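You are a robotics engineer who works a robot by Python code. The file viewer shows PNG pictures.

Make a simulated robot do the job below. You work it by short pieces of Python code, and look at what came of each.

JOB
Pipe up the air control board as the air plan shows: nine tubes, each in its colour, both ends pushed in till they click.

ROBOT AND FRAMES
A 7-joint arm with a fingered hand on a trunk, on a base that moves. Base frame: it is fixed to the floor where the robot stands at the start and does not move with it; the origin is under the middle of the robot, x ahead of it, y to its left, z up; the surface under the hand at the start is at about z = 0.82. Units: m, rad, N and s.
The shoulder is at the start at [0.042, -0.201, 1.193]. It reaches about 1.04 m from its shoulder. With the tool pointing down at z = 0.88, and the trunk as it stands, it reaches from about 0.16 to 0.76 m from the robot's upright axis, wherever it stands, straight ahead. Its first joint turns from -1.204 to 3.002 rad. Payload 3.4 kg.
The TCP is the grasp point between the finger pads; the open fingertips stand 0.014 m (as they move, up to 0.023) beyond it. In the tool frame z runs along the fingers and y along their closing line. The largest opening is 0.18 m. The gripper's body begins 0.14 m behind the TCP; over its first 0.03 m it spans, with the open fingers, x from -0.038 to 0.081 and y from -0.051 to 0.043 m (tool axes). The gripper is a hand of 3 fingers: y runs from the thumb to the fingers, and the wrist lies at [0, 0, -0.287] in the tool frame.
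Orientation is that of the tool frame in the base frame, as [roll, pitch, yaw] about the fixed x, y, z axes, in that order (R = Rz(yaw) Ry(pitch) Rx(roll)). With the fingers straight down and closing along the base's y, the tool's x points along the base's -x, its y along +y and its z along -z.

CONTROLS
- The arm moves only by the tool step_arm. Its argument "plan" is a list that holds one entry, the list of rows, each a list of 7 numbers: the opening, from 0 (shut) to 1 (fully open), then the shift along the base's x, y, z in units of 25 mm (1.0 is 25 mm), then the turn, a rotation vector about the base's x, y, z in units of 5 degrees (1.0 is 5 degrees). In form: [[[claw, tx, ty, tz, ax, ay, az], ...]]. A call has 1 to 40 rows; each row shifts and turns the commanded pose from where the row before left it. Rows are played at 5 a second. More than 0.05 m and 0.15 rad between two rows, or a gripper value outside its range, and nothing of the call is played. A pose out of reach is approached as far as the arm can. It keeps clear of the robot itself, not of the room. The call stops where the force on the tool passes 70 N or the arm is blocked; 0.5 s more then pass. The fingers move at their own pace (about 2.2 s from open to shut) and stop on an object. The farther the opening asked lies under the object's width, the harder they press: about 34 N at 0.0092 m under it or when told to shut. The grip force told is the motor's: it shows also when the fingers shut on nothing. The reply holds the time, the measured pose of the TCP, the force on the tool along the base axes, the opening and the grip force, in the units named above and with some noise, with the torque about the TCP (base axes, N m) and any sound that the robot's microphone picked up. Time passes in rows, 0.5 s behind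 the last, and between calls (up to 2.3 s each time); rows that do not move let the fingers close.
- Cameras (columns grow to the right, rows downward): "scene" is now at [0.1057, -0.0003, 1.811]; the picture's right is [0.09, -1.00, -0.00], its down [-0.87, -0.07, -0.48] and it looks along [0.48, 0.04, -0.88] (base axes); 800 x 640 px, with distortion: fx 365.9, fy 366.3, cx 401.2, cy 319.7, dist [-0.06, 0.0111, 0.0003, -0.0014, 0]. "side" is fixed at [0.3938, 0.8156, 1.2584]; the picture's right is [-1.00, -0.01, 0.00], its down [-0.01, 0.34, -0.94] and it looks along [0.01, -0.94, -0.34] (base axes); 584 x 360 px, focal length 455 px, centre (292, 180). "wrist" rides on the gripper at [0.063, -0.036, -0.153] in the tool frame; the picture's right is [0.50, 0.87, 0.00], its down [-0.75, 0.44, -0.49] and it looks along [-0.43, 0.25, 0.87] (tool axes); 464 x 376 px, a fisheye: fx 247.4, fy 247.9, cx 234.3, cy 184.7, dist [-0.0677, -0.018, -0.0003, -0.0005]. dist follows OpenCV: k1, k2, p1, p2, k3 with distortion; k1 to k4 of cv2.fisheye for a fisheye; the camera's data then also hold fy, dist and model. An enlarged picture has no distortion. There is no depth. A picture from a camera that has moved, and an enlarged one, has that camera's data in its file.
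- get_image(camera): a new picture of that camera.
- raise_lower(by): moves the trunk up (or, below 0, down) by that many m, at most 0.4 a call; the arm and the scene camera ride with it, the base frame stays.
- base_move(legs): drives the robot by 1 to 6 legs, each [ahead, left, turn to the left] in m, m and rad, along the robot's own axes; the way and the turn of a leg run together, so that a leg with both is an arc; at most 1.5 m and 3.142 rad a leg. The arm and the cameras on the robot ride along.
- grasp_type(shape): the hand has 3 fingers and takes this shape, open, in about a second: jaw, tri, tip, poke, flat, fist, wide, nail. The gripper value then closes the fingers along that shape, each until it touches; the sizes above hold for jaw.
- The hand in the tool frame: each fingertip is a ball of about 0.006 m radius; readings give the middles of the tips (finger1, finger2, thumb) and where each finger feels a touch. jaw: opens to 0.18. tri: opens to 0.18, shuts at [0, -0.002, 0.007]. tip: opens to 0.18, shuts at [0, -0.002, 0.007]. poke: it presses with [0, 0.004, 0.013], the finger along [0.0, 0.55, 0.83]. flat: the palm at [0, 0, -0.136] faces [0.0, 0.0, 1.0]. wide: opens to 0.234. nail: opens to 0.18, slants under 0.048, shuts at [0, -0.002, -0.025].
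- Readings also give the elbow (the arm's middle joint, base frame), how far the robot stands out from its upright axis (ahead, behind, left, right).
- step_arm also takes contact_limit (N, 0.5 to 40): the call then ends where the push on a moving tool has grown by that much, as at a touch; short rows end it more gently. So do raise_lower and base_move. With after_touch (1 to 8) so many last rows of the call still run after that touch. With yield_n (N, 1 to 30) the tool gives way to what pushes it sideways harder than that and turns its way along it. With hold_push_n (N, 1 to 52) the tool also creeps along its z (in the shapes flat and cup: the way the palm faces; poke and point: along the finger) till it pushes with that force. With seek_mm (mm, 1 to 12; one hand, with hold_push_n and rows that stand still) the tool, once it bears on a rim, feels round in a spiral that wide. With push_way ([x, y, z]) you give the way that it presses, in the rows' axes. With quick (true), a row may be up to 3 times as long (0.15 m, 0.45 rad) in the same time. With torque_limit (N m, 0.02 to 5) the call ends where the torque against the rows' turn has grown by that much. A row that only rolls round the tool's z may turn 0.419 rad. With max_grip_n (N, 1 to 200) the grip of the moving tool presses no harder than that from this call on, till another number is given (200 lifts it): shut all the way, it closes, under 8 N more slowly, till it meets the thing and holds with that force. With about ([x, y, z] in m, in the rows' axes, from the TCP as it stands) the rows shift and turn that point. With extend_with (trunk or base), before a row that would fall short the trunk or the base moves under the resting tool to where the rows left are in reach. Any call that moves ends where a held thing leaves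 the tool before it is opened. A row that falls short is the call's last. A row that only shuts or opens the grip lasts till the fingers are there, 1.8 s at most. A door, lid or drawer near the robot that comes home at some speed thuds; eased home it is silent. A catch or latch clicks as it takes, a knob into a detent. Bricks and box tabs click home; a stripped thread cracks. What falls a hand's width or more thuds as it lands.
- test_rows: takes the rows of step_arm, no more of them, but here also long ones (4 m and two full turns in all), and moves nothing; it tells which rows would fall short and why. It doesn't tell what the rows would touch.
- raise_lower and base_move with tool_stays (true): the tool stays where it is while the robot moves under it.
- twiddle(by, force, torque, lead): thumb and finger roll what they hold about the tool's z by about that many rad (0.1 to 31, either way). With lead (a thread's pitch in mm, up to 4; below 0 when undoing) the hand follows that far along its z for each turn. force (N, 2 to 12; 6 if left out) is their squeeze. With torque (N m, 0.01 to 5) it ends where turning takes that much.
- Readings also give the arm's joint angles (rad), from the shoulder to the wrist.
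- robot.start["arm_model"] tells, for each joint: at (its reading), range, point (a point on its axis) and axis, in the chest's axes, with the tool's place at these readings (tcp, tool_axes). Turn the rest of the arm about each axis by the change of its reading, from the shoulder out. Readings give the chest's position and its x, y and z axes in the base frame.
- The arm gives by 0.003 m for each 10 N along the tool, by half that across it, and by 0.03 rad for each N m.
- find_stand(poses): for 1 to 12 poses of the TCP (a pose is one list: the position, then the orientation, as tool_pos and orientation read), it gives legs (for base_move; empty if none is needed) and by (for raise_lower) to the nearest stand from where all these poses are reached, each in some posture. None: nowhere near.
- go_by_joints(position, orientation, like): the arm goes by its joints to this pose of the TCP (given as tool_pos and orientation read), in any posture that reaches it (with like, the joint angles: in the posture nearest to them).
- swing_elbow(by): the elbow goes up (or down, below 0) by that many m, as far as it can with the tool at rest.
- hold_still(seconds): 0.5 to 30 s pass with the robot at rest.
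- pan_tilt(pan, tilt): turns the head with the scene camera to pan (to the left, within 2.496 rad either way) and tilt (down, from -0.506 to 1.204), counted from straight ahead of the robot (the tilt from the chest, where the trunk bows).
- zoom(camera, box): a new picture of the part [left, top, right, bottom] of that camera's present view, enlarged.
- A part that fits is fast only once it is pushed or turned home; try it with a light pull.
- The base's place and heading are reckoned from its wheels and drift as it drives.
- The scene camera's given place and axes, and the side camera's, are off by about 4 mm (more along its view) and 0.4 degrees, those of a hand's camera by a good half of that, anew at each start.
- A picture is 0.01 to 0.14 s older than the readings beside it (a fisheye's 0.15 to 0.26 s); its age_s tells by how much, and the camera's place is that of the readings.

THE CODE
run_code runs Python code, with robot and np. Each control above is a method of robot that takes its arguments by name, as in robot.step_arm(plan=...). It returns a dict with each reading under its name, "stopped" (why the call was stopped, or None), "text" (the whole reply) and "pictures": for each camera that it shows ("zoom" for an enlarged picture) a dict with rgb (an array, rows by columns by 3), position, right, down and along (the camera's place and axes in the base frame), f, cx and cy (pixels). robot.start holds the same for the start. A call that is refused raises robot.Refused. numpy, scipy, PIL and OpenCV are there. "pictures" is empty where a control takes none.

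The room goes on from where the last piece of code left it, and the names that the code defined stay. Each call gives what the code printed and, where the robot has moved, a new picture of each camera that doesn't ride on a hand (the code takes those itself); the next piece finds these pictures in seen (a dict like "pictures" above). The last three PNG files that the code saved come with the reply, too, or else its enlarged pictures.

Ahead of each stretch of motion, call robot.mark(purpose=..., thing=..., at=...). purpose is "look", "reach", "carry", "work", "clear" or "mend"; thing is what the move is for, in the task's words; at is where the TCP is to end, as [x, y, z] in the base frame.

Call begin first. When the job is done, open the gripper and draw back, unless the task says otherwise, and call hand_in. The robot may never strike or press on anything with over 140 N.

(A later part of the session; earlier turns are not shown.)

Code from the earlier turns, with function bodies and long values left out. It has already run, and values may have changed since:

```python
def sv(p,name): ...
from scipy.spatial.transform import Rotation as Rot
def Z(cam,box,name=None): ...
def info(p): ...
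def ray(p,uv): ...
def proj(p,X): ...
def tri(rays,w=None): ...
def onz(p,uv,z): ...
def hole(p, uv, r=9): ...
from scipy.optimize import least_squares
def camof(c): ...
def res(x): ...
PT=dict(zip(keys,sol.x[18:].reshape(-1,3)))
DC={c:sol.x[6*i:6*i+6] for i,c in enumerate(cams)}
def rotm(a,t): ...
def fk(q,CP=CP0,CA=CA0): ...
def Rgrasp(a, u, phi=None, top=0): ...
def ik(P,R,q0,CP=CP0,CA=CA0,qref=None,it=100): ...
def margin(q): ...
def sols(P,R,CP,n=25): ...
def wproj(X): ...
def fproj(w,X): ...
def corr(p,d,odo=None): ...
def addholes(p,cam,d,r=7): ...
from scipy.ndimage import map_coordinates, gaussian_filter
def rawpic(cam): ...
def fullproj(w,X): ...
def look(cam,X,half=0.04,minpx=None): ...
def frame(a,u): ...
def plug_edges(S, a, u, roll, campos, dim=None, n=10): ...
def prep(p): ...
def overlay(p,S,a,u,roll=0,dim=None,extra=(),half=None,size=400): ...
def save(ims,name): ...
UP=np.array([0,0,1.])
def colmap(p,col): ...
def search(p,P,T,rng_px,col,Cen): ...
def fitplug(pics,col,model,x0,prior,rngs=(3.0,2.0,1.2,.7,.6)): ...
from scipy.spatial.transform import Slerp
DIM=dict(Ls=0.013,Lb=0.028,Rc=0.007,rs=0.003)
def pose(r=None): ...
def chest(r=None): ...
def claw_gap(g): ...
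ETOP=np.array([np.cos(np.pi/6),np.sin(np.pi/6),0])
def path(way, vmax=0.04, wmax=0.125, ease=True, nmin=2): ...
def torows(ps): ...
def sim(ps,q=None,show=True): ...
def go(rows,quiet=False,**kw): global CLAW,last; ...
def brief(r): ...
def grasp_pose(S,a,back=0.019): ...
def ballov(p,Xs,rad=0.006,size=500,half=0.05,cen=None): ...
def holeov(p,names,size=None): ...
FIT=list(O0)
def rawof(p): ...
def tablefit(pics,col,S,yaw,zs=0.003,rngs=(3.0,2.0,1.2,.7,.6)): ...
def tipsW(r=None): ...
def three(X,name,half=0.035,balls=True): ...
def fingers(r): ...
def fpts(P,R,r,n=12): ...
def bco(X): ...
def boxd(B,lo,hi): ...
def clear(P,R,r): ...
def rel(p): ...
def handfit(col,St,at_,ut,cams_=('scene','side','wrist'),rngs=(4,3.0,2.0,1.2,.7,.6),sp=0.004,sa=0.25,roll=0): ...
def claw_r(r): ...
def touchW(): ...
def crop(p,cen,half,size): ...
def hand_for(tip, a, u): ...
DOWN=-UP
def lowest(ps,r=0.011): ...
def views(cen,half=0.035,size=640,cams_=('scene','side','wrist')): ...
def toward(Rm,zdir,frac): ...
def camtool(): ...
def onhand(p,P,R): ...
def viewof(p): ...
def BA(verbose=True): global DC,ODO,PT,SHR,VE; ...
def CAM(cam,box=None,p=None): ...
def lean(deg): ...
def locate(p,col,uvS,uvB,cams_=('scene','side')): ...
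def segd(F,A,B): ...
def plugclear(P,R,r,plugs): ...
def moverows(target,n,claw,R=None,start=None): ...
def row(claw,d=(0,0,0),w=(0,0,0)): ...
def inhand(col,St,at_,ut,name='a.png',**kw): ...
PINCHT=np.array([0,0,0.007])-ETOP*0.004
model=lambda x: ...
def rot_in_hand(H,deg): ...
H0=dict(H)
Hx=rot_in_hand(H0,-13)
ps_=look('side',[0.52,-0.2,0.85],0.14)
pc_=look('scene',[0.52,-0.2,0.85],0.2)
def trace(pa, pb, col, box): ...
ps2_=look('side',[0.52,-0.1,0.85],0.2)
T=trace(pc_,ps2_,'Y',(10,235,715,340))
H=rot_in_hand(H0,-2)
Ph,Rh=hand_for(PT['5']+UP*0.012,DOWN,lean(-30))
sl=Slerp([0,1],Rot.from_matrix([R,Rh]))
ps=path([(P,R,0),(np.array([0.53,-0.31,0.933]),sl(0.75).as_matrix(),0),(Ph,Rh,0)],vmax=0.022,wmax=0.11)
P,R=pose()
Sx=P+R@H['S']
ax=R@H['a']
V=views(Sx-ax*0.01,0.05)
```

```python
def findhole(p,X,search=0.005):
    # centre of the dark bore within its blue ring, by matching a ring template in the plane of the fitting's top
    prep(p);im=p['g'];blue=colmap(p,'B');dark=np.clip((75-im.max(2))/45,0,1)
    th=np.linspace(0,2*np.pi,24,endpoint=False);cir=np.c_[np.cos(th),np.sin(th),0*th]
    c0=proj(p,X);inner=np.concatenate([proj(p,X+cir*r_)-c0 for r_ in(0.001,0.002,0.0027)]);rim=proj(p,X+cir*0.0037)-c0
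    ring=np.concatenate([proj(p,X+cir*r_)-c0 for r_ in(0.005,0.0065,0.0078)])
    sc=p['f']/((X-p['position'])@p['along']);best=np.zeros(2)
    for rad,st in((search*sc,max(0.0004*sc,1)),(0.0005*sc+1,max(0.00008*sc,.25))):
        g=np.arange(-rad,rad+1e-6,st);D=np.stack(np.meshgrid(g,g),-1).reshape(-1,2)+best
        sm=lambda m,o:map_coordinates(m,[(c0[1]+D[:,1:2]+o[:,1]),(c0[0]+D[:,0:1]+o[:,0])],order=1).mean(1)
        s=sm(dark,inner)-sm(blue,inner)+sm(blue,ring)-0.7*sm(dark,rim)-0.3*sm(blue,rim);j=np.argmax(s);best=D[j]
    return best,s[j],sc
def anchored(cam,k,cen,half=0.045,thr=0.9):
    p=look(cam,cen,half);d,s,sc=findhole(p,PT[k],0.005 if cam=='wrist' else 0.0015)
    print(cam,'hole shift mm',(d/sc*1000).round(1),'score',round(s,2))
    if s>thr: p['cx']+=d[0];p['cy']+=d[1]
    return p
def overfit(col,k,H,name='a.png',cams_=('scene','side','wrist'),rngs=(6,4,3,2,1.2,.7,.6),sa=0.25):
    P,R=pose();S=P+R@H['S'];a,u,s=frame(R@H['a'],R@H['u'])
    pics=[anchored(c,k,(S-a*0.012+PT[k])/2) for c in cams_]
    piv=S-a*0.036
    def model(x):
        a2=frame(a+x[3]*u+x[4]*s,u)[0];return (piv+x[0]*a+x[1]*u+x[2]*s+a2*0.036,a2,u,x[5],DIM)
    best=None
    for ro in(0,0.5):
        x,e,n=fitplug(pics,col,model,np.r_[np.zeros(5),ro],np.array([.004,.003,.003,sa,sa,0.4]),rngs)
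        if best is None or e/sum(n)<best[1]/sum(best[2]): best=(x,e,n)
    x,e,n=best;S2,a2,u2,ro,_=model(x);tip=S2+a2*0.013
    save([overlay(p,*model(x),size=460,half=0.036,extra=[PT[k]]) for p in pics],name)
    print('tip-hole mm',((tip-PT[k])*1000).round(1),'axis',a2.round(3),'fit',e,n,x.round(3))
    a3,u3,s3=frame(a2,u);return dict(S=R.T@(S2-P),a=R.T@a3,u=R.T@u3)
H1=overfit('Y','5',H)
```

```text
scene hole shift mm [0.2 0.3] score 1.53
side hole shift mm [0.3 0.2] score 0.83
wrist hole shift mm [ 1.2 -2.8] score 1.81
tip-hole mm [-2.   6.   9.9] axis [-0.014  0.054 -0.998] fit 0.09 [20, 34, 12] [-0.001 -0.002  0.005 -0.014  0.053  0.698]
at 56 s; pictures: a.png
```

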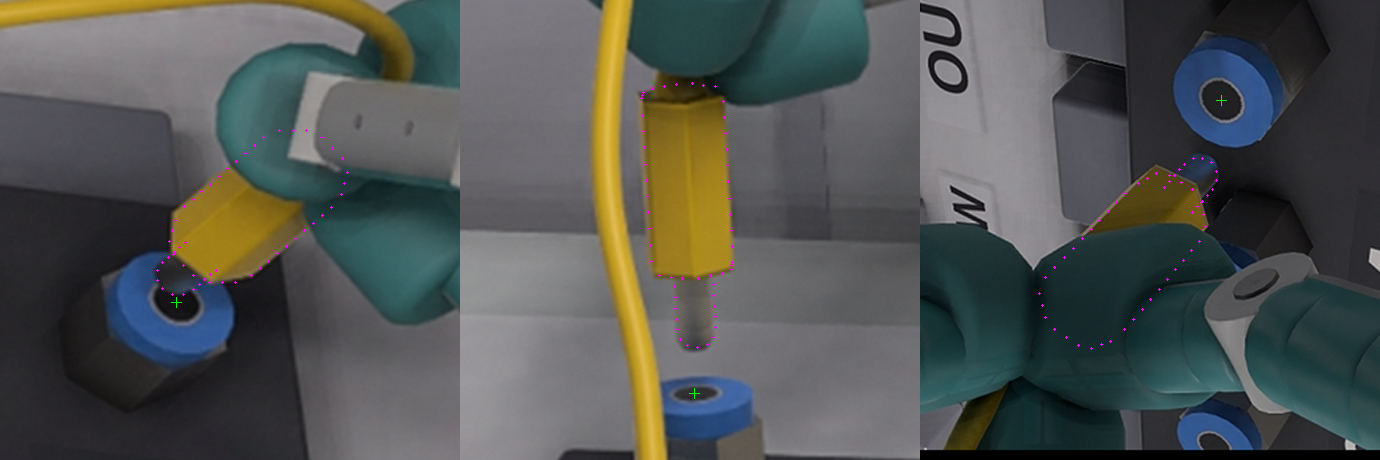

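```python
H=H1;P,R=pose();Pt,Rt=hand_for(PT['5']+UP*0.0025,DOWN,R@H['u'])
robot.mark(purpose='work',thing='yellow tube, push right plug into port 5',at=(Pt-UP*0.015).round(4).tolist())
r=go(moverows(Pt,2,0,Rt));print(pose()[0]-Pt)
H1=overfit('Y','5',H,rngs=(3,2,1.2,.7,.6))
```

```text
time_s: 56.9 | tool_pos: [0.5848, -0.2755, 0.9325] | orientation: [-2.747, 0.531, -2.039] | ft_force: [0.0, 0.3, -0.5] | ft_torque: [-0.02, -0.01, 0.0] | gripper_width: 0.0 | finger_force: 5.6 | fingertips: [[0.0016, 0.003, 0.0073], [-0.006, 0.0044, 0.008], [0.0004, -0.0052, 0.0077]] | joint angles: [1.525, 1.59, -1.583, 1.503, -1.18, 0.888, 0.328] | elbow: [0.0695, -0.3375, 1.1894] | joints allow a turn about the tool's z of: [2.618, -3.316]
[0.00026328 0.00081488 0.00240236]
scene hole shift mm [0.2 0.5] score 1.43
side hole shift mm [0.2 0.1] score 0.94
wrist hole shift mm [ 1.  -4.3] score 1.77
tip-hole mm [0.4 1.3 4.5] axis [ 0.001 -0.027 -1.   ] fit 0.09 [17, 32, 14] [ 0.    -0.001  0.002  0.013 -0.02   0.841]
at 57 s; pictures: scene, side, a.png
```

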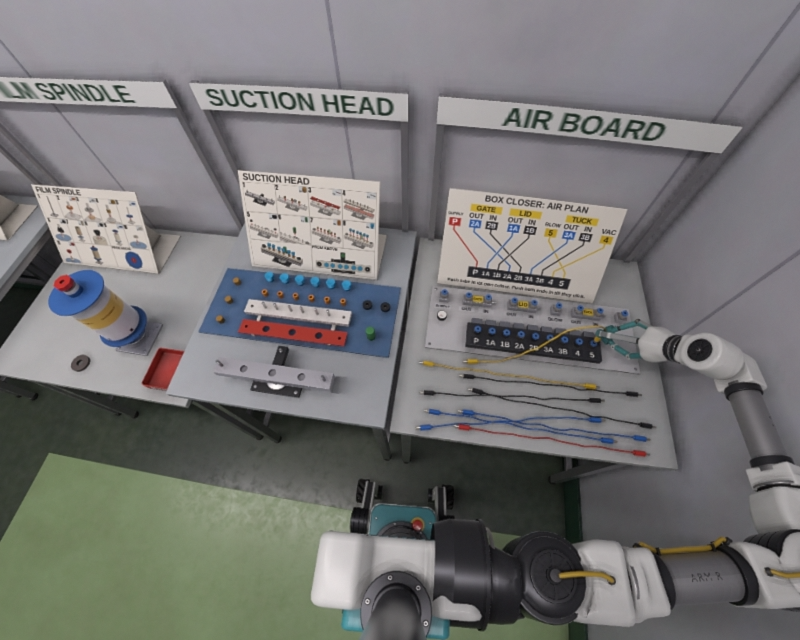

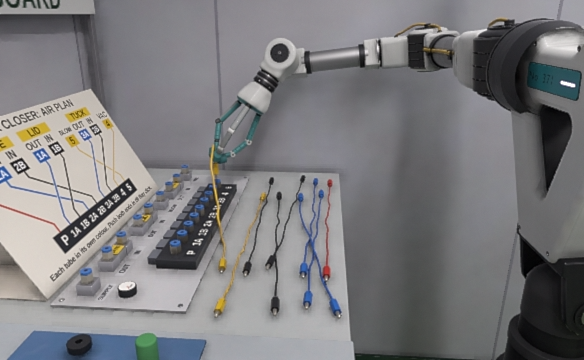

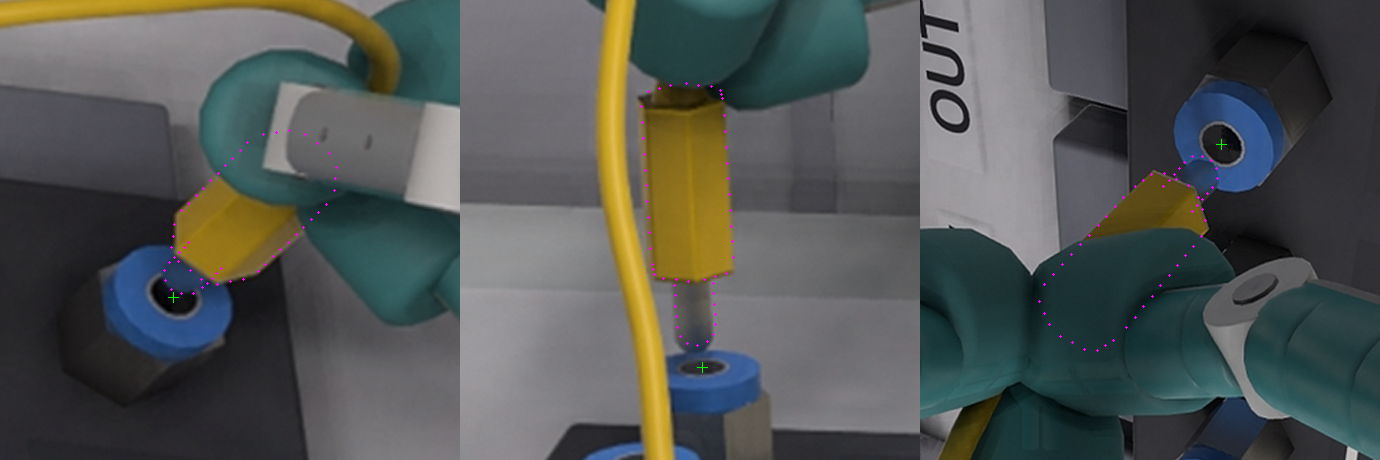

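```python
H=H1
rows=[row(0,[-0.0007,-0.0013,-0.001])]+[row(0,-UP*0.002)]*6
r=go(rows,contact_limit=3)
H1=overfit('Y','5',H,rngs=(3,2,1.2,.7,.6))
```

```text
time_s: 58.9 | tool_pos: [0.5844, -0.2769, 0.9239] | orientation: [-2.747, 0.531, -2.039] | ft_force: [0.5, -0.1, 0.8] | ft_torque: [-0.02, 0.02, 0.02] | gripper_width: 0.0 | finger_force: 8.8 | fingertips: [[0.0016, 0.003, 0.0073], [-0.006, 0.0044, 0.008], [-0.0001, -0.0047, 0.0076]] | joint angles: [1.51, 1.588, -1.588, 1.499, -1.169, 0.869, 0.314] | elbow: [0.0657, -0.3341, 1.1887] | joints allow a turn about the tool's z of: [2.618, -3.142] | stopped in row 7: the force on the tool changed by as much as was asked; the commanded pose now lies on the row's line, as far along as the tool got
scene hole shift mm [-0.   0.6] score 0.9
side hole shift mm [0.3 0. ] score 0.52
wrist hole shift mm [ 1.2 -4. ] score 0.54
tip-hole mm [ 0.8 -2.9 -4.1] axis [ 0.03  -0.093 -0.995] fit 0.1 [16, 27, 5] [ 0.     0.     0.001  0.002 -0.073 -0.199]
at 59 s; pictures: scene, side, a.png
```

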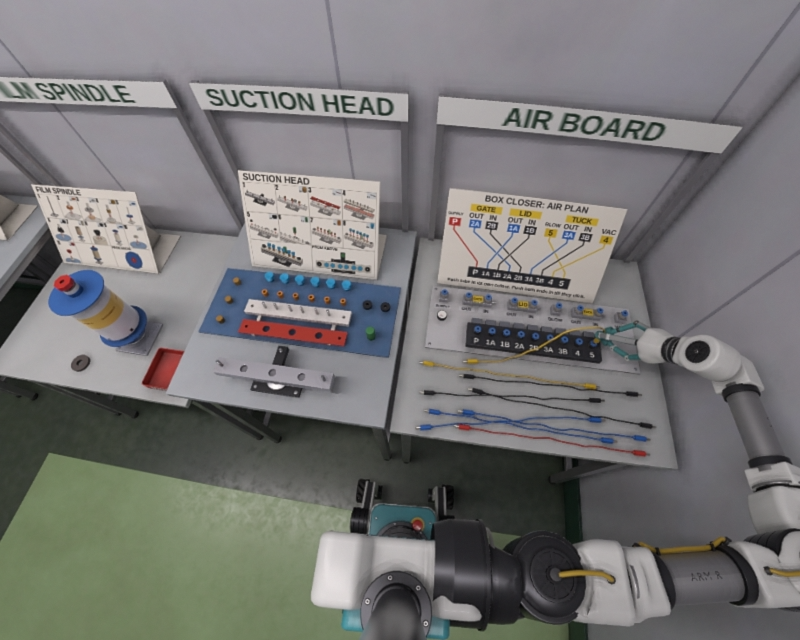

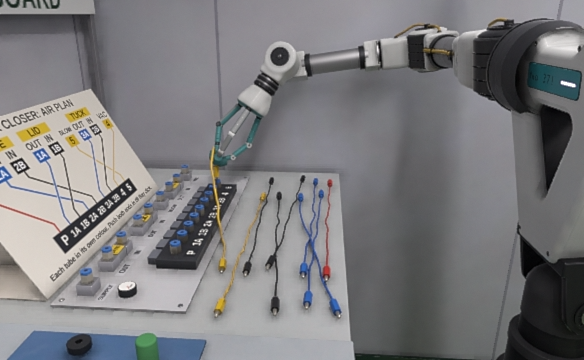

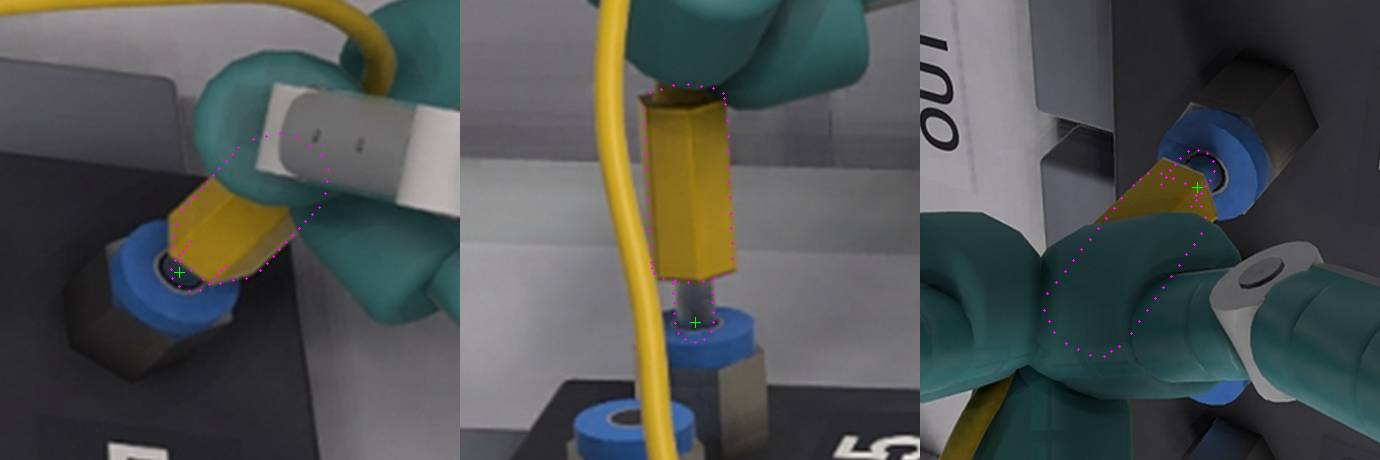

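```python
r=go([row(0,-UP*0.0015)]*8+[row(0)]*2,contact_limit=12,max_grip_n=30)
H1=overfit('Y','5',H,rngs=(6,4,3,2,1.2,.7,.6))
```

```text
time_s: 61.0 | tool_pos: [0.5862, -0.2771, 0.9175] | orientation: [-2.74, 0.536, -2.036] | ft_force: [1.1, -0.1, 8.6] | mean force: [-0.29, -0.13, 8.0] | ft_torque: [0.02, -0.03, 0.0] | gripper_width: 0.0 | finger_force: 29.4 | fingertips: [[-0.0003, 0.0022, 0.0069], [-0.0041, 0.0043, 0.0074], [-0.0003, -0.0034, 0.0072]] | joint angles: [1.492, 1.587, -1.597, 1.496, -1.154, 0.84, 0.297] | elbow: [0.0696, -0.3353, 1.1832] | joints allow a turn about the tool's z of: [2.618, -3.142]
scene hole shift mm [-0.3  1.1] score 0.66
side hole shift mm [0.2 0.2] score 0.49
wrist hole shift mm [ 1.  -4.5] score 0.64
tip-hole mm [ -0.5  -2.6 -10.5] axis [-0.122 -0.023 -0.992] fit 0.14 [15, 14, 12] [ 0.001 -0.002 -0.004  0.117  0.06  -0.021]
at 61 s; pictures: scene, side, a.png
```

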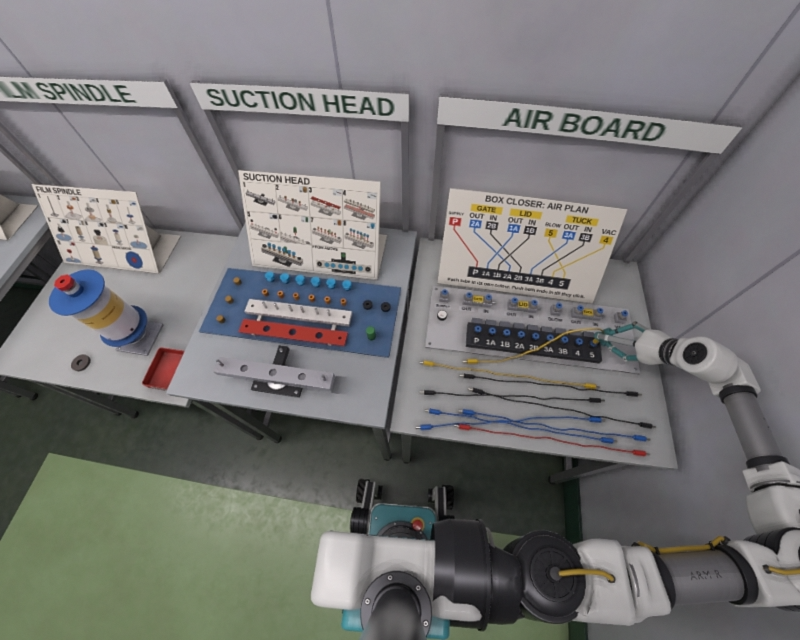

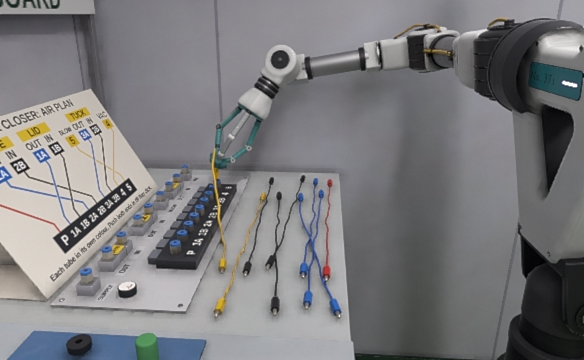

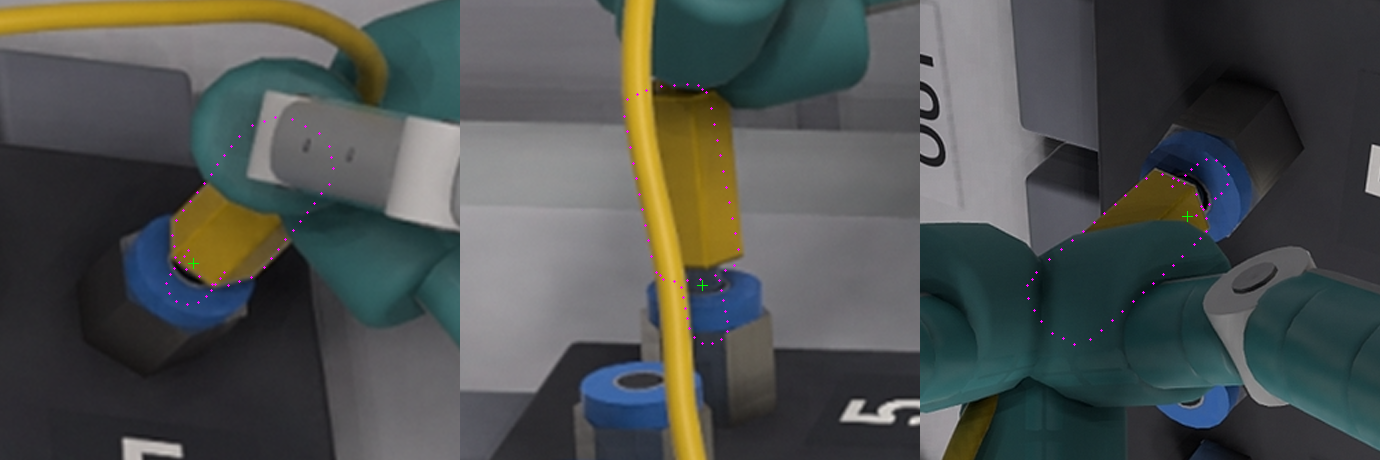

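```python
r=go([row(0,[-0.0012,-0.0002,-0.0012])]*3+[row(0,[-0.0005,-0.0001,-0.0017])]*3+[row(0)]*2,contact_limit=12)
V=views(PT['5']+UP*0.018,0.035,460);save([q['rgb'] for q in V],'a.png')
```

```text
time_s: 63.3 | tool_pos: [0.5798, -0.2769, 0.9099] | orientation: [-2.738, 0.538, -2.033] | ft_force: [-0.2, 1.5, 10.4] | mean force: [-0.33, 0.57, 9.87] | ft_torque: [0.02, -0.06, 0.03] | gripper_width: 0.0 | finger_force: 5.0 | fingertips: [[-0.0022, 0.0018, 0.0047], [-0.0057, 0.003, 0.008], [-0.0001, -0.0043, 0.0073]] | joint angles: [1.475, 1.599, -1.607, 1.504, -1.136, 0.815, 0.276] | elbow: [0.0655, -0.3325, 1.1869] | joints allow a turn about the tool's z of: [2.618, -3.142]
at 63 s; pictures: scene, side, a.png
```

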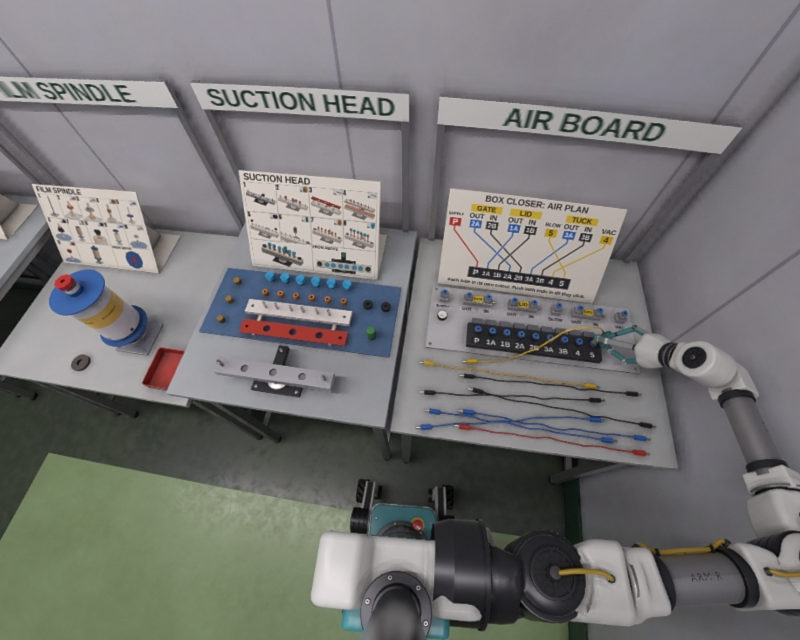

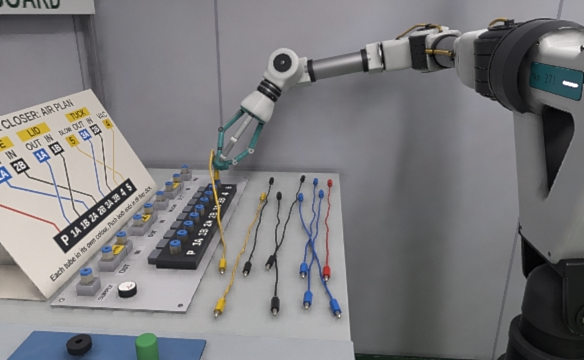

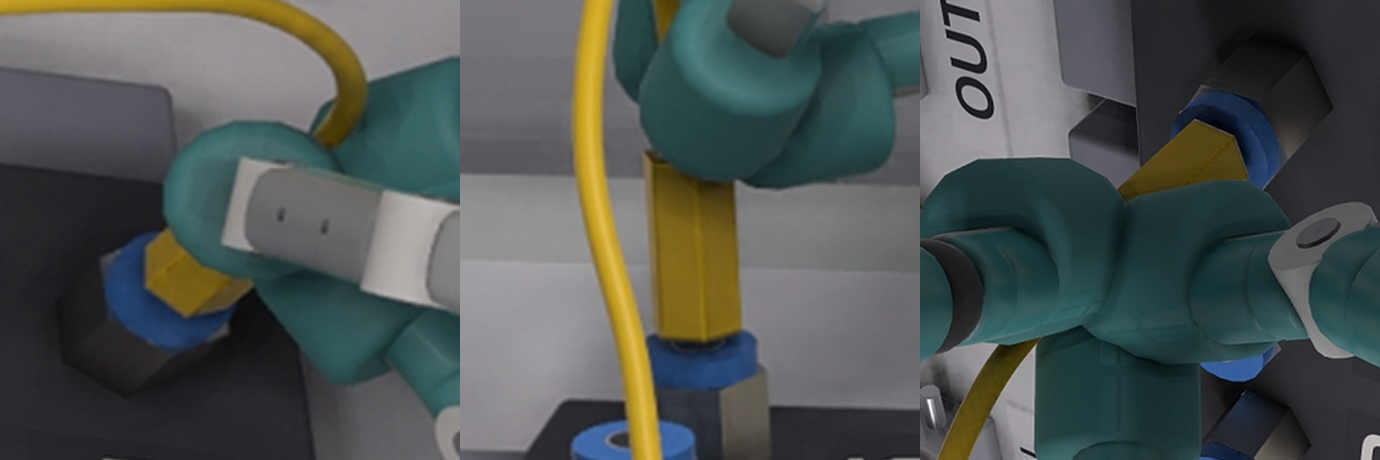

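```python
def wristpnp(names=None,verbose=True,thr=1.25):
    P,R=pose();w=corr(onhand(rawpic('wrist'),P,R),DC['wrist']);obs=[]
    for k in (names or FIT):
        v=PT[k]-w['position'];dist=np.linalg.norm(v)
        if dist>0.42 or v@w['along']/dist<0.55 or -v[2]/dist<0.35: continue
        uv=fproj(w,PT[k])[0]
        if not(32<uv[0]<432 and 32<uv[1]<344): continue
        p=look('wrist',PT[k],0.022);d,s,sc=findhole(p,PT[k],0.007)
        if s>thr: obs.append((k,p,proj(p,PT[k])+d,sc,s))
    if len(obs)<2: print('pnp: few holes',[o[0] for o in obs])
    def res(x):
        Rr=Rot.from_rotvec(x[3:]).as_matrix();r=[]
        for k,p,uv,sc,s in obs:
            X=Rr.T@(PT[k]-P-x[:3])+P
            r+=list((proj(p,X)-uv)/sc/0.0003)
        return np.r_[r,x[:3]/0.003,x[3:]/0.008]
    s=least_squares(res,np.zeros(6),x_scale=0.001,loss='soft_l1');sd=np.sqrt(np.diag(np.linalg.inv(s.jac.T@s.jac)))
    if verbose: print('true-read mm',(s.x[:3]*1000).round(1),'+-',(sd[:3]*1000).round(1),'rot',s.x[3:].round(4),[o[0] for o in obs],'res',np.abs(s.fun[:-6]).max().round(1) if obs else None)
    return s.x[:3]
E=wristpnp();print(tipsW()+E)
V=views(PT['5']+UP*0.03,0.04,460);save([ballov(q,tipsW()+(E if q['cam']!='wrist' else 0),size=460,half=0.04,cen=PT['5']+UP*0.03) for q in V],'a.png')
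```

```text
true-read mm [0.6 0.9 1.7] +- [0.7 0.6 0.6] rot [0.0017 0.0006 0.0009] ['TO', 'TI', '3A', '3B'] res 0.3
[[ 0.58256458 -0.27207038  0.90840352]
 [ 0.58487819 -0.26785788  0.90718615]
 [ 0.58769461 -0.27664347  0.90733132]]
at 63 s; pictures: a.png
```

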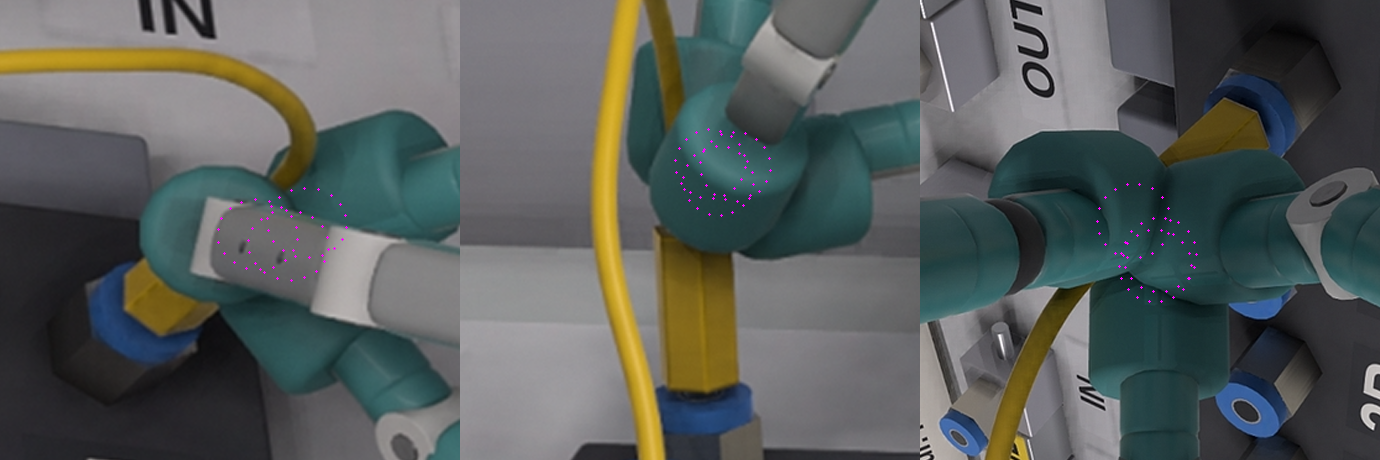

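```python
P,R=pose();Ru=toward(R,DOWN,1.0)
top=PT['5']+UP*0.031+[0.001,0,0]
Pu=top+UP*0.020-E
co=claw_r(0.0135)
rows=[row(co,UP*0.009+[0.001,0,0])]
ps=path([(P+UP*0.003,R,co),(Pu,Ru,co)],wmax=0.14,ease=False);rows+=torows(ps)
r=go(rows);print(pose()[0]-Pu)
E=wristpnp();print(tipsW().mean(0)+E-top)
V=views(PT['5']+UP*0.03,0.04,460);save([ballov(q,tipsW()+(E if q['cam']!='wrist' else 0),size=460,half=0.04,cen=PT['5']+UP*0.03) for q in V],'a.png')
```

```text
time_s: 65.3 | tool_pos: [0.591, -0.2687, 0.9168] | orientation: [3.135, -0.01, -2.149] | ft_force: [-0.3, 0.3, 0.3] | ft_torque: [-0.05, 0.0, -0.01] | gripper_width: 0.0152 | finger_force: 0.1 | fingertips: [[0.0113, 0.0072, 0.0068], [-0.0118, 0.0065, 0.0085], [0.0003, -0.0141, 0.0069]] | joint angles: [1.67, 1.134, -1.555, 1.107, -1.588, 1.618, 0.55] | elbow: [0.2365, -0.2851, 1.1988] | joints allow a turn about the tool's z of: [2.443, -3.491]
[ 0.00022115  0.00087903 -0.00031133]
true-read mm [-0.6  0.8  2.1] +- [0.5 0.5 1.1] rot [ 0.0011 -0.0012 -0.001 ] ['LO', 'LI', 'TI', 'VAC'] res 0.3
[-0.00091602  0.00068173  0.01266931]
at 65 s; pictures: scene, side, a.png
```

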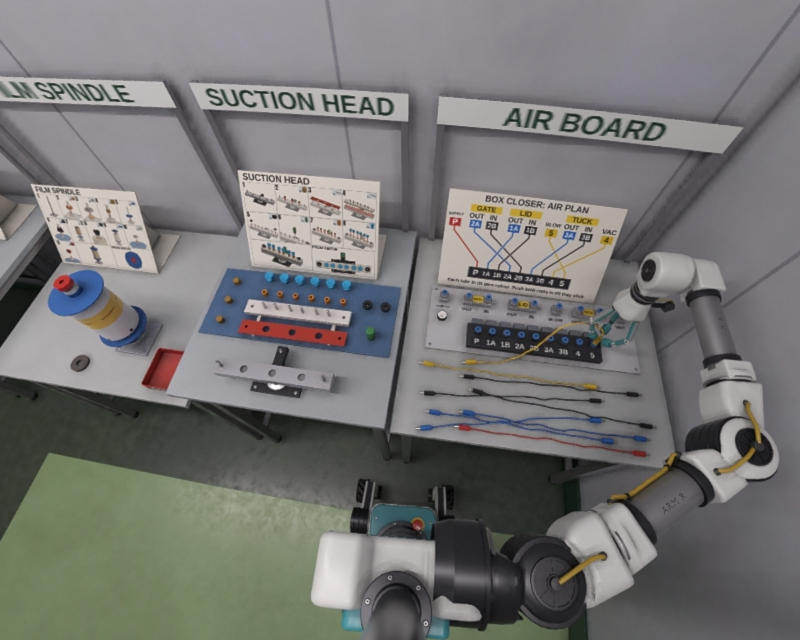

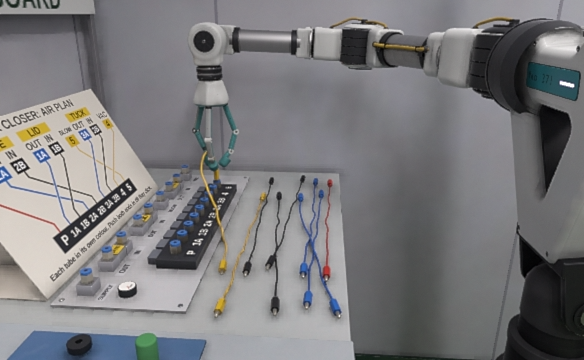

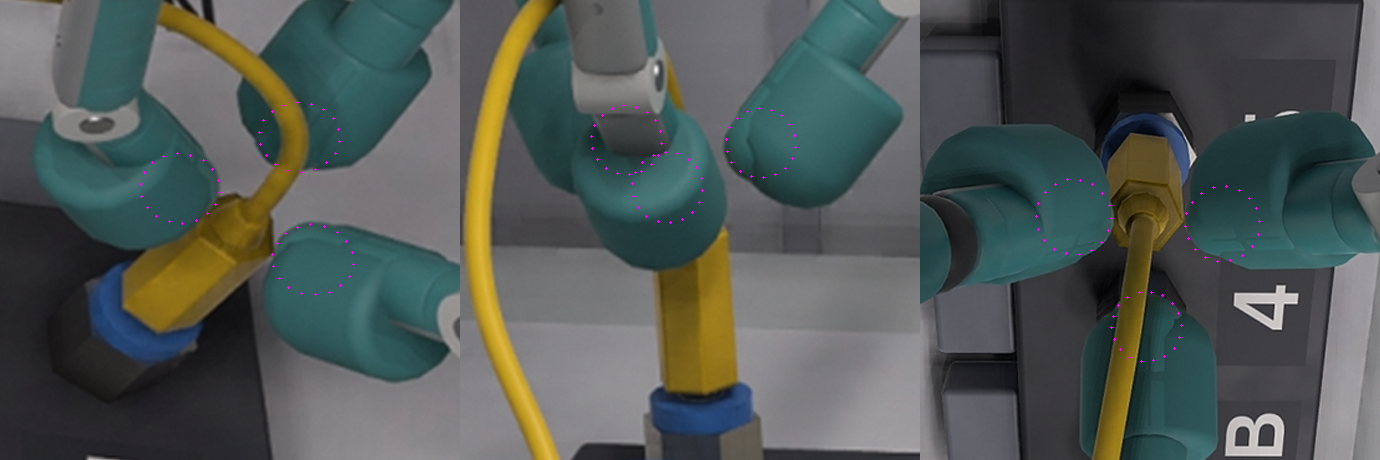

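```python
r=go([row(0,[0.0005,-0.0005,-0.002]),row(0)]+[row(0,-UP*0.002)]*9,contact_limit=22,max_grip_n=20)
V=views(PT['5']+UP*0.018,0.035,460);save([q['rgb'] for q in V],'a.png')
```

```text
time_s: 68.2 | tool_pos: [0.5926, -0.2681, 0.9123] | orientation: [3.141, 0.0, -2.148] | ft_force: [-2.3, 0.9, 8.4] | ft_torque: [0.04, 0.02, 0.01] | gripper_width: 0.0 | finger_force: 4.5 | fingertips: [[0.0071, 0.0047, 0.0073], [-0.0043, 0.0032, 0.0074], [-0.0001, -0.0046, 0.008]] | touch: [[0.005, 0.0019, 0.0115], [-0.0007, 0.0003, 0.0103], [0.0003, -0.0022, 0.0107]] | joint angles: [1.653, 1.131, -1.548, 1.096, -1.587, 1.599, 0.543] | elbow: [0.235, -0.2803, 1.1925] | joints allow a turn about the tool's z of: [2.443, -3.491] | heard: snap | stopped in row 11: the force on the tool changed by as much as was asked; the commanded pose now lies on the row's line, as far along as the tool got
at 68 s; pictures: scene, side, a.png
```

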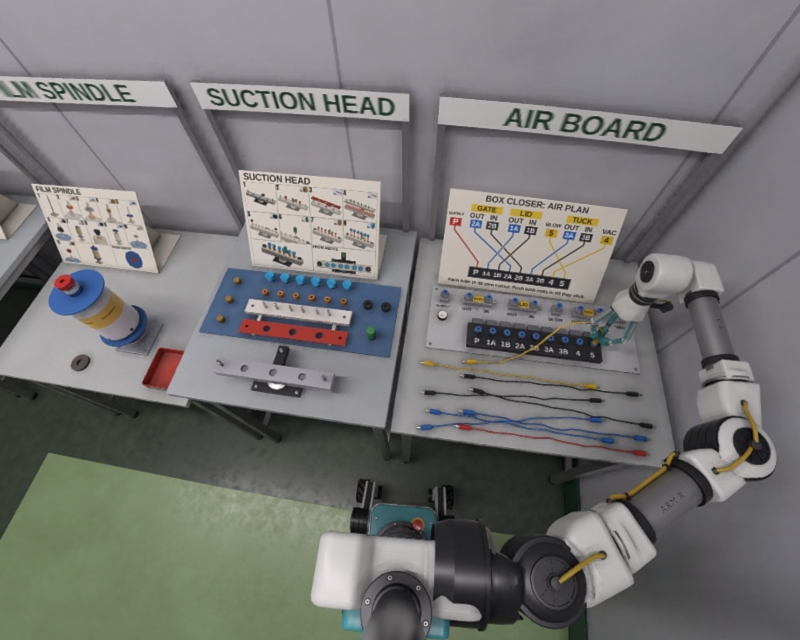

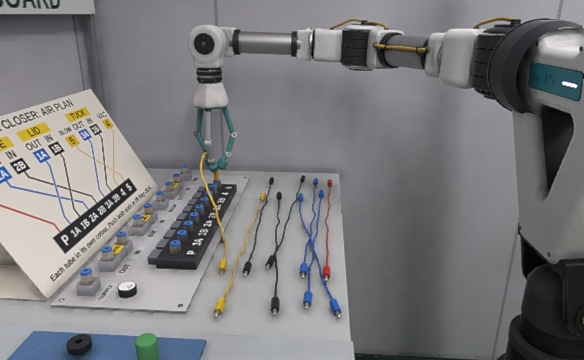

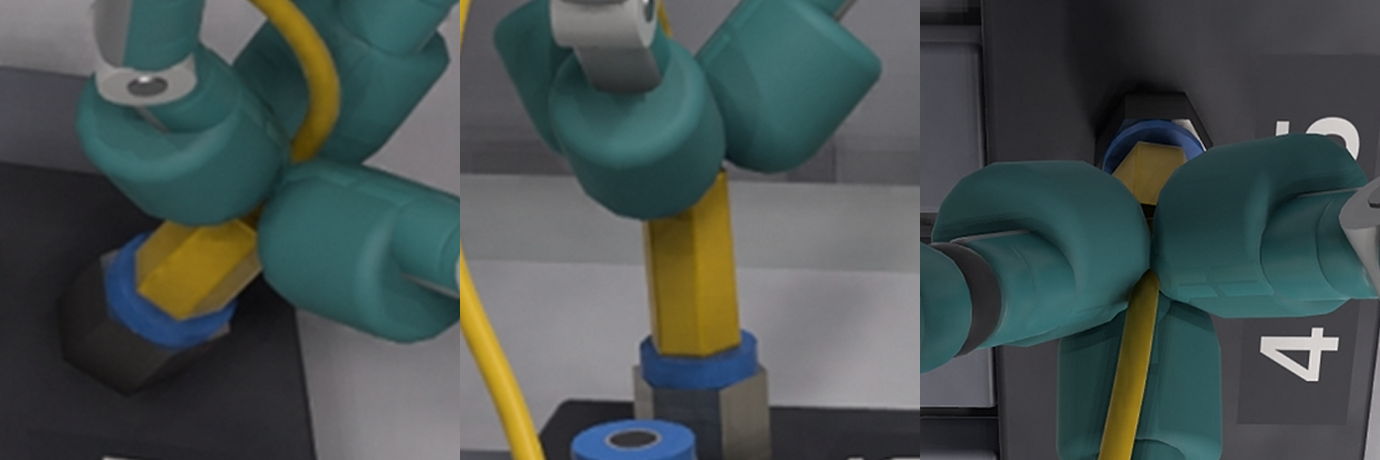

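```python
r=go([row(0,UP*0.003)]*2+[row(0,UP*0.002)]*3+[row(0)]*2)
V=views(PT['5']+UP*0.018,0.035,460);save([q['rgb'] for q in V],'a.png')
pl=look('scene',[0.53,-0.02,0.83],0.2);sv(pl,'b.png')
```

```text
time_s: 70.2 | tool_pos: [0.5938, -0.2713, 0.9183] | orientation: [3.133, -0.007, -2.15] | ft_force: [-1.0, 2.0, -10.0] | mean force: [-1.13, 1.71, -9.39] | ft_torque: [0.04, 0.0, 0.02] | gripper_width: 0.0 | finger_force: 17.9 | fingertips: [[0.007, 0.0033, 0.0087], [-0.0049, 0.0019, 0.0085], [-0.0005, -0.0044, 0.0079]] | joint angles: [1.667, 1.133, -1.545, 1.101, -1.59, 1.623, 0.545] | elbow: [0.2349, -0.2876, 1.1945] | joints allow a turn about the tool's z of: [2.443, -3.491]
at 70 s; pictures: scene, side, a.png, b.png
```

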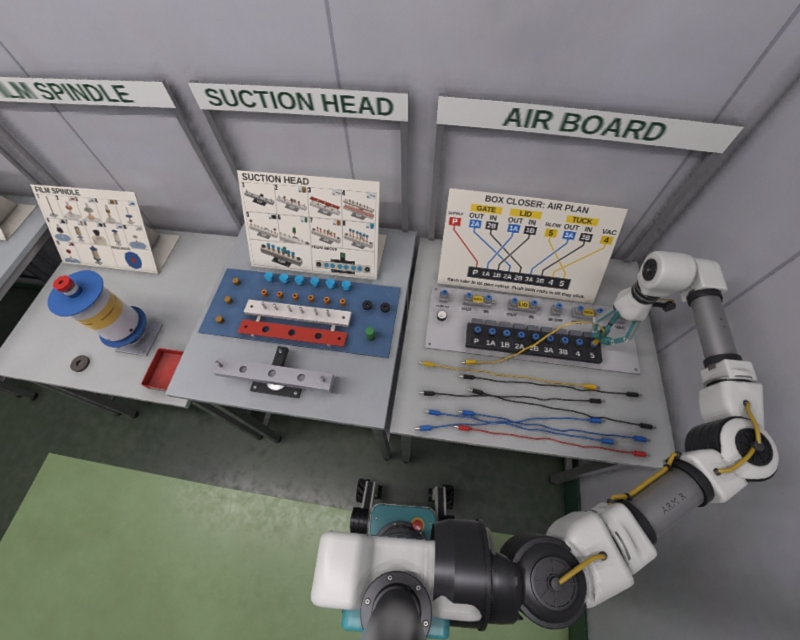

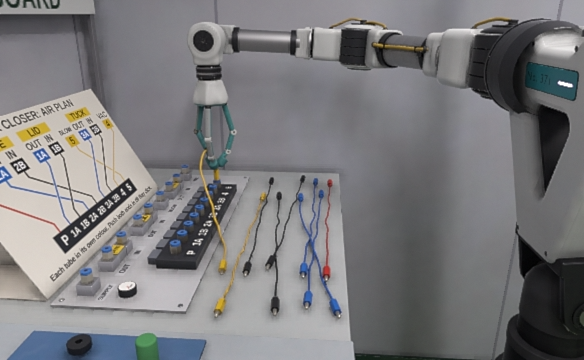

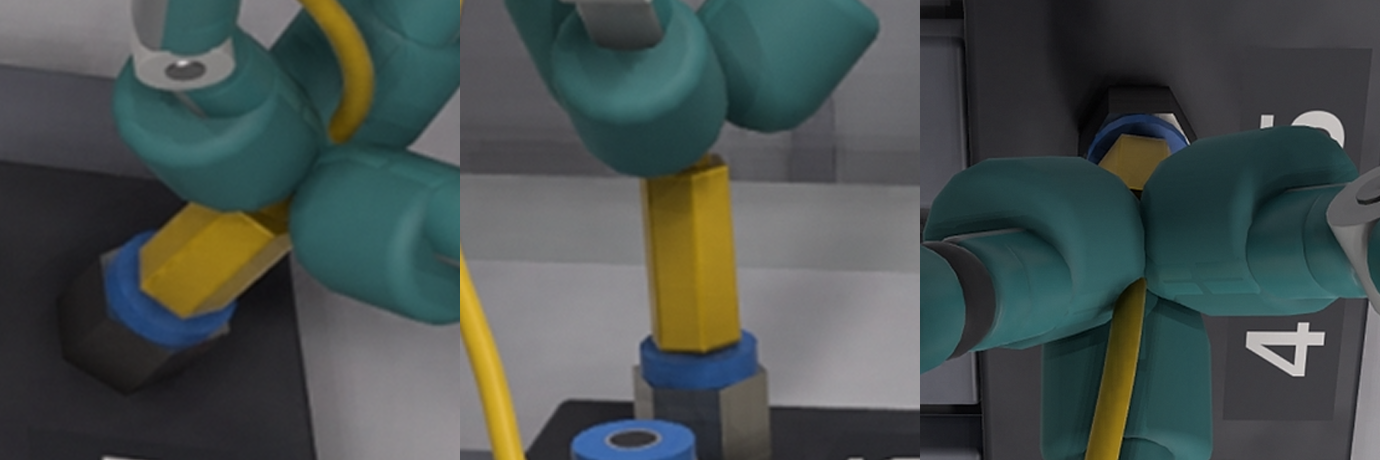

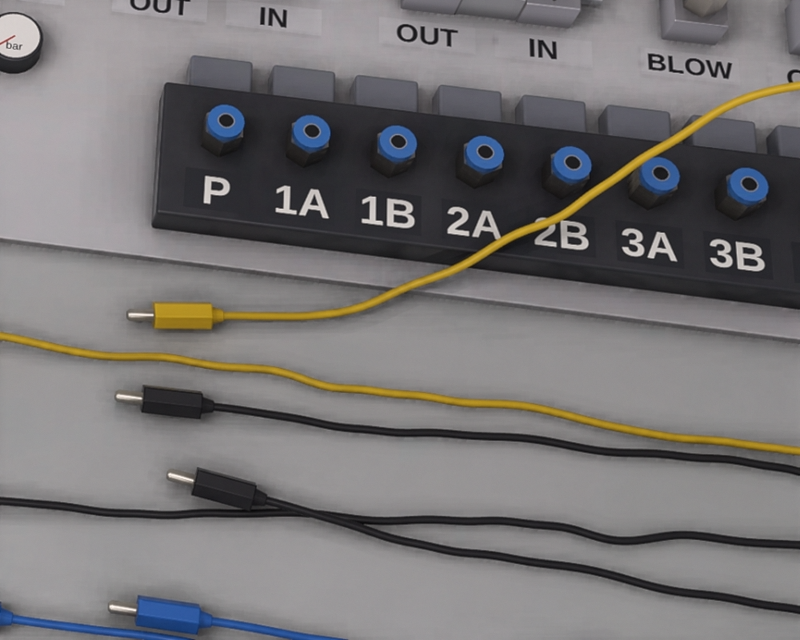

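```python
S_,a_,ims=locate(pl,'Y',(127,315),(224,316));save(ims,'a.png')
ZT=0.8213
def tubegrasp(S,a,dyaw=0,phi=40,back=0.043,roll=0):
    ah=rotm(UP,np.radians(dyaw))@a;R=rotm(ah,np.radians(roll))@Rgrasp(ah,UP,np.radians(phi),top=1)
    pc=S-a*back;pc[2]=0.8291
    return pc-R@PINCHT,R
for phi in(40,46):
  for dy in(0,-12,-18,-24):
    G,RG=tubegrasp(S_,a_,dy,phi);print(phi,dy,G.round(4),clear(G+UP*0.002,RG,0.0135)[1],clear(G,RG,0.008)[1])
```

```text
[ 5.234e-01  9.620e-02  8.270e-01  1.629e+00 -1.300e-03  5.300e-03] 0.07 [34, 34]
40 0 [0.5261 0.0505 0.8367] [0.0, 0.0044, 0.012] [0.0, 0.0049, 0.0115]
40 -12 [0.5255 0.0505 0.8367] [0.0003, 0.005, 0.012] [0.0014, 0.0055, 0.0115]
40 -18 [0.5252 0.0505 0.8367] [0.0063, 0.0055, 0.012] [0.0076, 0.006, 0.0115]
40 -24 [0.5249 0.0506 0.8367] [0.013, 0.0063, 0.012] [0.0145, 0.0066, 0.0115]
46 0 [0.526  0.0513 0.8369] [0.0, 0.0058, 0.0146] [0.0, 0.0064, 0.0139]
46 -12 [0.5256 0.0513 0.8369] [0.0021, 0.0065, 0.0146] [0.0035, 0.0072, 0.0139]
46 -18 [0.5254 0.0513 0.8369] [0.0071, 0.0072, 0.0146] [0.0088, 0.008, 0.0139]
46 -24 [0.5252 0.0514 0.8369] [0.0128, 0.0082, 0.0146] [0.0145, 0.009, 0.0139]
at 70 s; pictures: a.png
```

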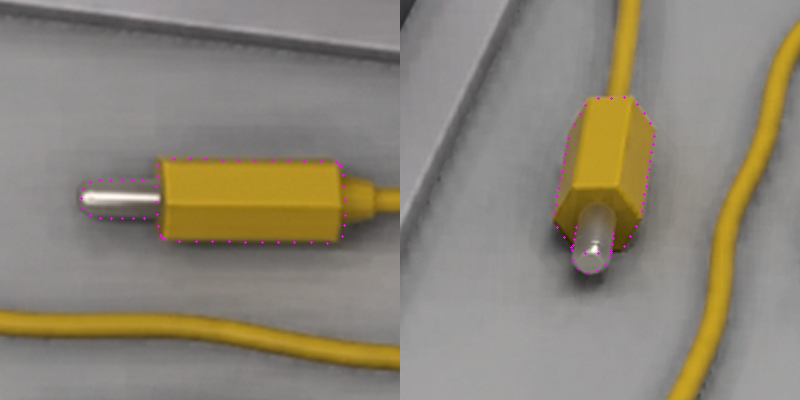

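```python
G,RG=tubegrasp(S_,a_,-18,43);print(clear(G+UP*0.002,RG,0.0135)[1],clear(G,RG,0.008)[1])
co=claw_r(0.0135)
P,R=pose();P0=P+UP*0.005
PRE=G+UP*0.016-a_*0.004
f1=R@ETOP;f1[2]=0
sl=Slerp([0,1],Rot.from_matrix([R,RG]));print(Rot.from_matrix(RG@R.T).as_rotvec())
way=[(P0,R,0.2),(P0+f1*0.035+UP*0.03,sl(0.05).as_matrix(),0.2),(np.array([0.51,-0.16,0.965]),sl(0.45).as_matrix(),0.15),(PRE+UP*0.04-RG[:,2]*0.03,sl(0.92).as_matrix(),co),(PRE,RG,co)]
ps=path(way,wmax=0.14);rows=torows(ps);print(len(rows));sim(ps[::2]+[ps[-1]])
print(robot.test_rows(plan=[rows])['text'])
```

```text
[0.0068, 0.0064, 0.0133] [0.0082, 0.007, 0.0127]
[ 0.62905384  0.78617998 -2.14056117]
20
True [ 1.72  1.17 -1.53  1.08 -1.57  1.73  0.6 ] elbow [ 0.22 -0.3   1.2 ] wrist [ 0.58 -0.3   1.24]
True [ 1.7   1.18 -1.53  1.07 -1.49  1.8   0.84] elbow [ 0.22 -0.3   1.2 ] wrist [ 0.57 -0.31  1.24]
True [ 1.67  1.2  -1.51  1.13 -1.37  1.83  1.15] elbow [ 0.21 -0.3   1.2 ] wrist [ 0.57 -0.3   1.24]
True [ 1.63  1.21 -1.5   1.2  -1.25  1.8   1.46] elbow [ 0.21 -0.3   1.19] wrist [ 0.56 -0.28  1.23]
True [ 1.59  1.23 -1.49  1.26 -1.13  1.73  1.76] elbow [ 0.2  -0.31  1.18] wrist [ 0.56 -0.27  1.22]
True [ 1.53  1.25 -1.49  1.36 -1.02  1.6   2.05] elbow [ 0.19 -0.31  1.17] wrist [ 0.55 -0.25  1.2 ]
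True [ 1.48  1.28 -1.5   1.49 -0.94  1.42  2.32] elbow [ 0.18 -0.31  1.17] wrist [ 0.53 -0.22  1.17]
True [ 1.41  1.31 -1.53  1.61 -0.9   1.2   2.58] elbow [ 0.17 -0.32  1.16] wrist [ 0.51 -0.19  1.14]
True [ 1.34  1.32 -1.56  1.71 -0.88  0.96  2.78] elbow [ 0.16 -0.32  1.15] wrist [ 0.48 -0.17  1.1 ]
True [ 1.26  1.31 -1.6   1.72 -0.86  0.8   2.82] elbow [ 0.17 -0.32  1.14] wrist [ 0.47 -0.16  1.05]
True [ 1.26  1.31 -1.6   1.72 -0.86  0.8   2.82] elbow [ 0.17 -0.32  1.14] wrist [ 0.47 -0.16  1.05]
every row is in reach
fingertips at the last pose, as now bent (base frame): [[0.526, 0.06, 0.85], [0.529, 0.052, 0.843], [0.522, 0.054, 0.843]]
at 70 s; pictures: scene, side
```

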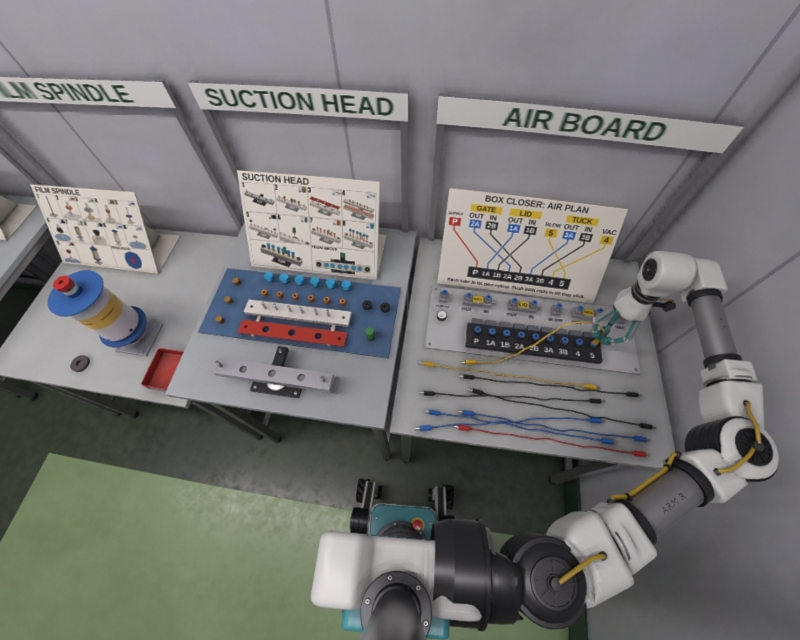

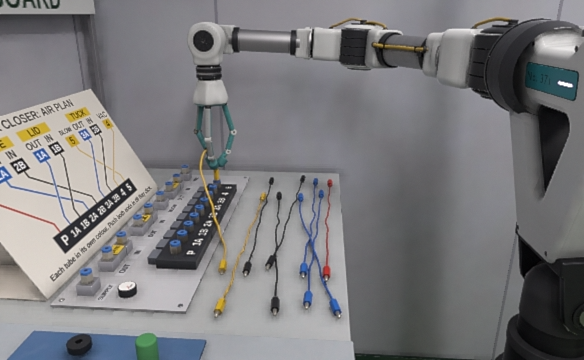

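```python
robot.mark(purpose='clear',thing='yellow tube at port 5',at=ps[4][0].round(4).tolist())
r=go([row(0.2)]+rows[:4])
sv(look('scene',[0.58,-0.2,0.9],0.16),'a.png')
```

```text
time_s: 73.8 | tool_pos: [0.5364, -0.2679, 0.958] | orientation: [2.968, -0.018, -2.504] | ft_force: [0.0, -0.3, -0.7] | ft_torque: [0.01, 0.02, -0.01] | gripper_width: 0.0343 | finger_force: 0.2 | fingertips: [[0.0194, 0.0125, 0.0077], [-0.0205, 0.0117, 0.0062], [-0.0001, -0.0233, 0.0069]] | joint angles: [1.696, 1.199, -1.508, 1.103, -1.492, 1.806, 0.859] | elbow: [0.2116, -0.2987, 1.1983] | joints allow a turn about the tool's z of: [2.094, -3.84]
at 74 s; pictures: scene, side, a.png
```

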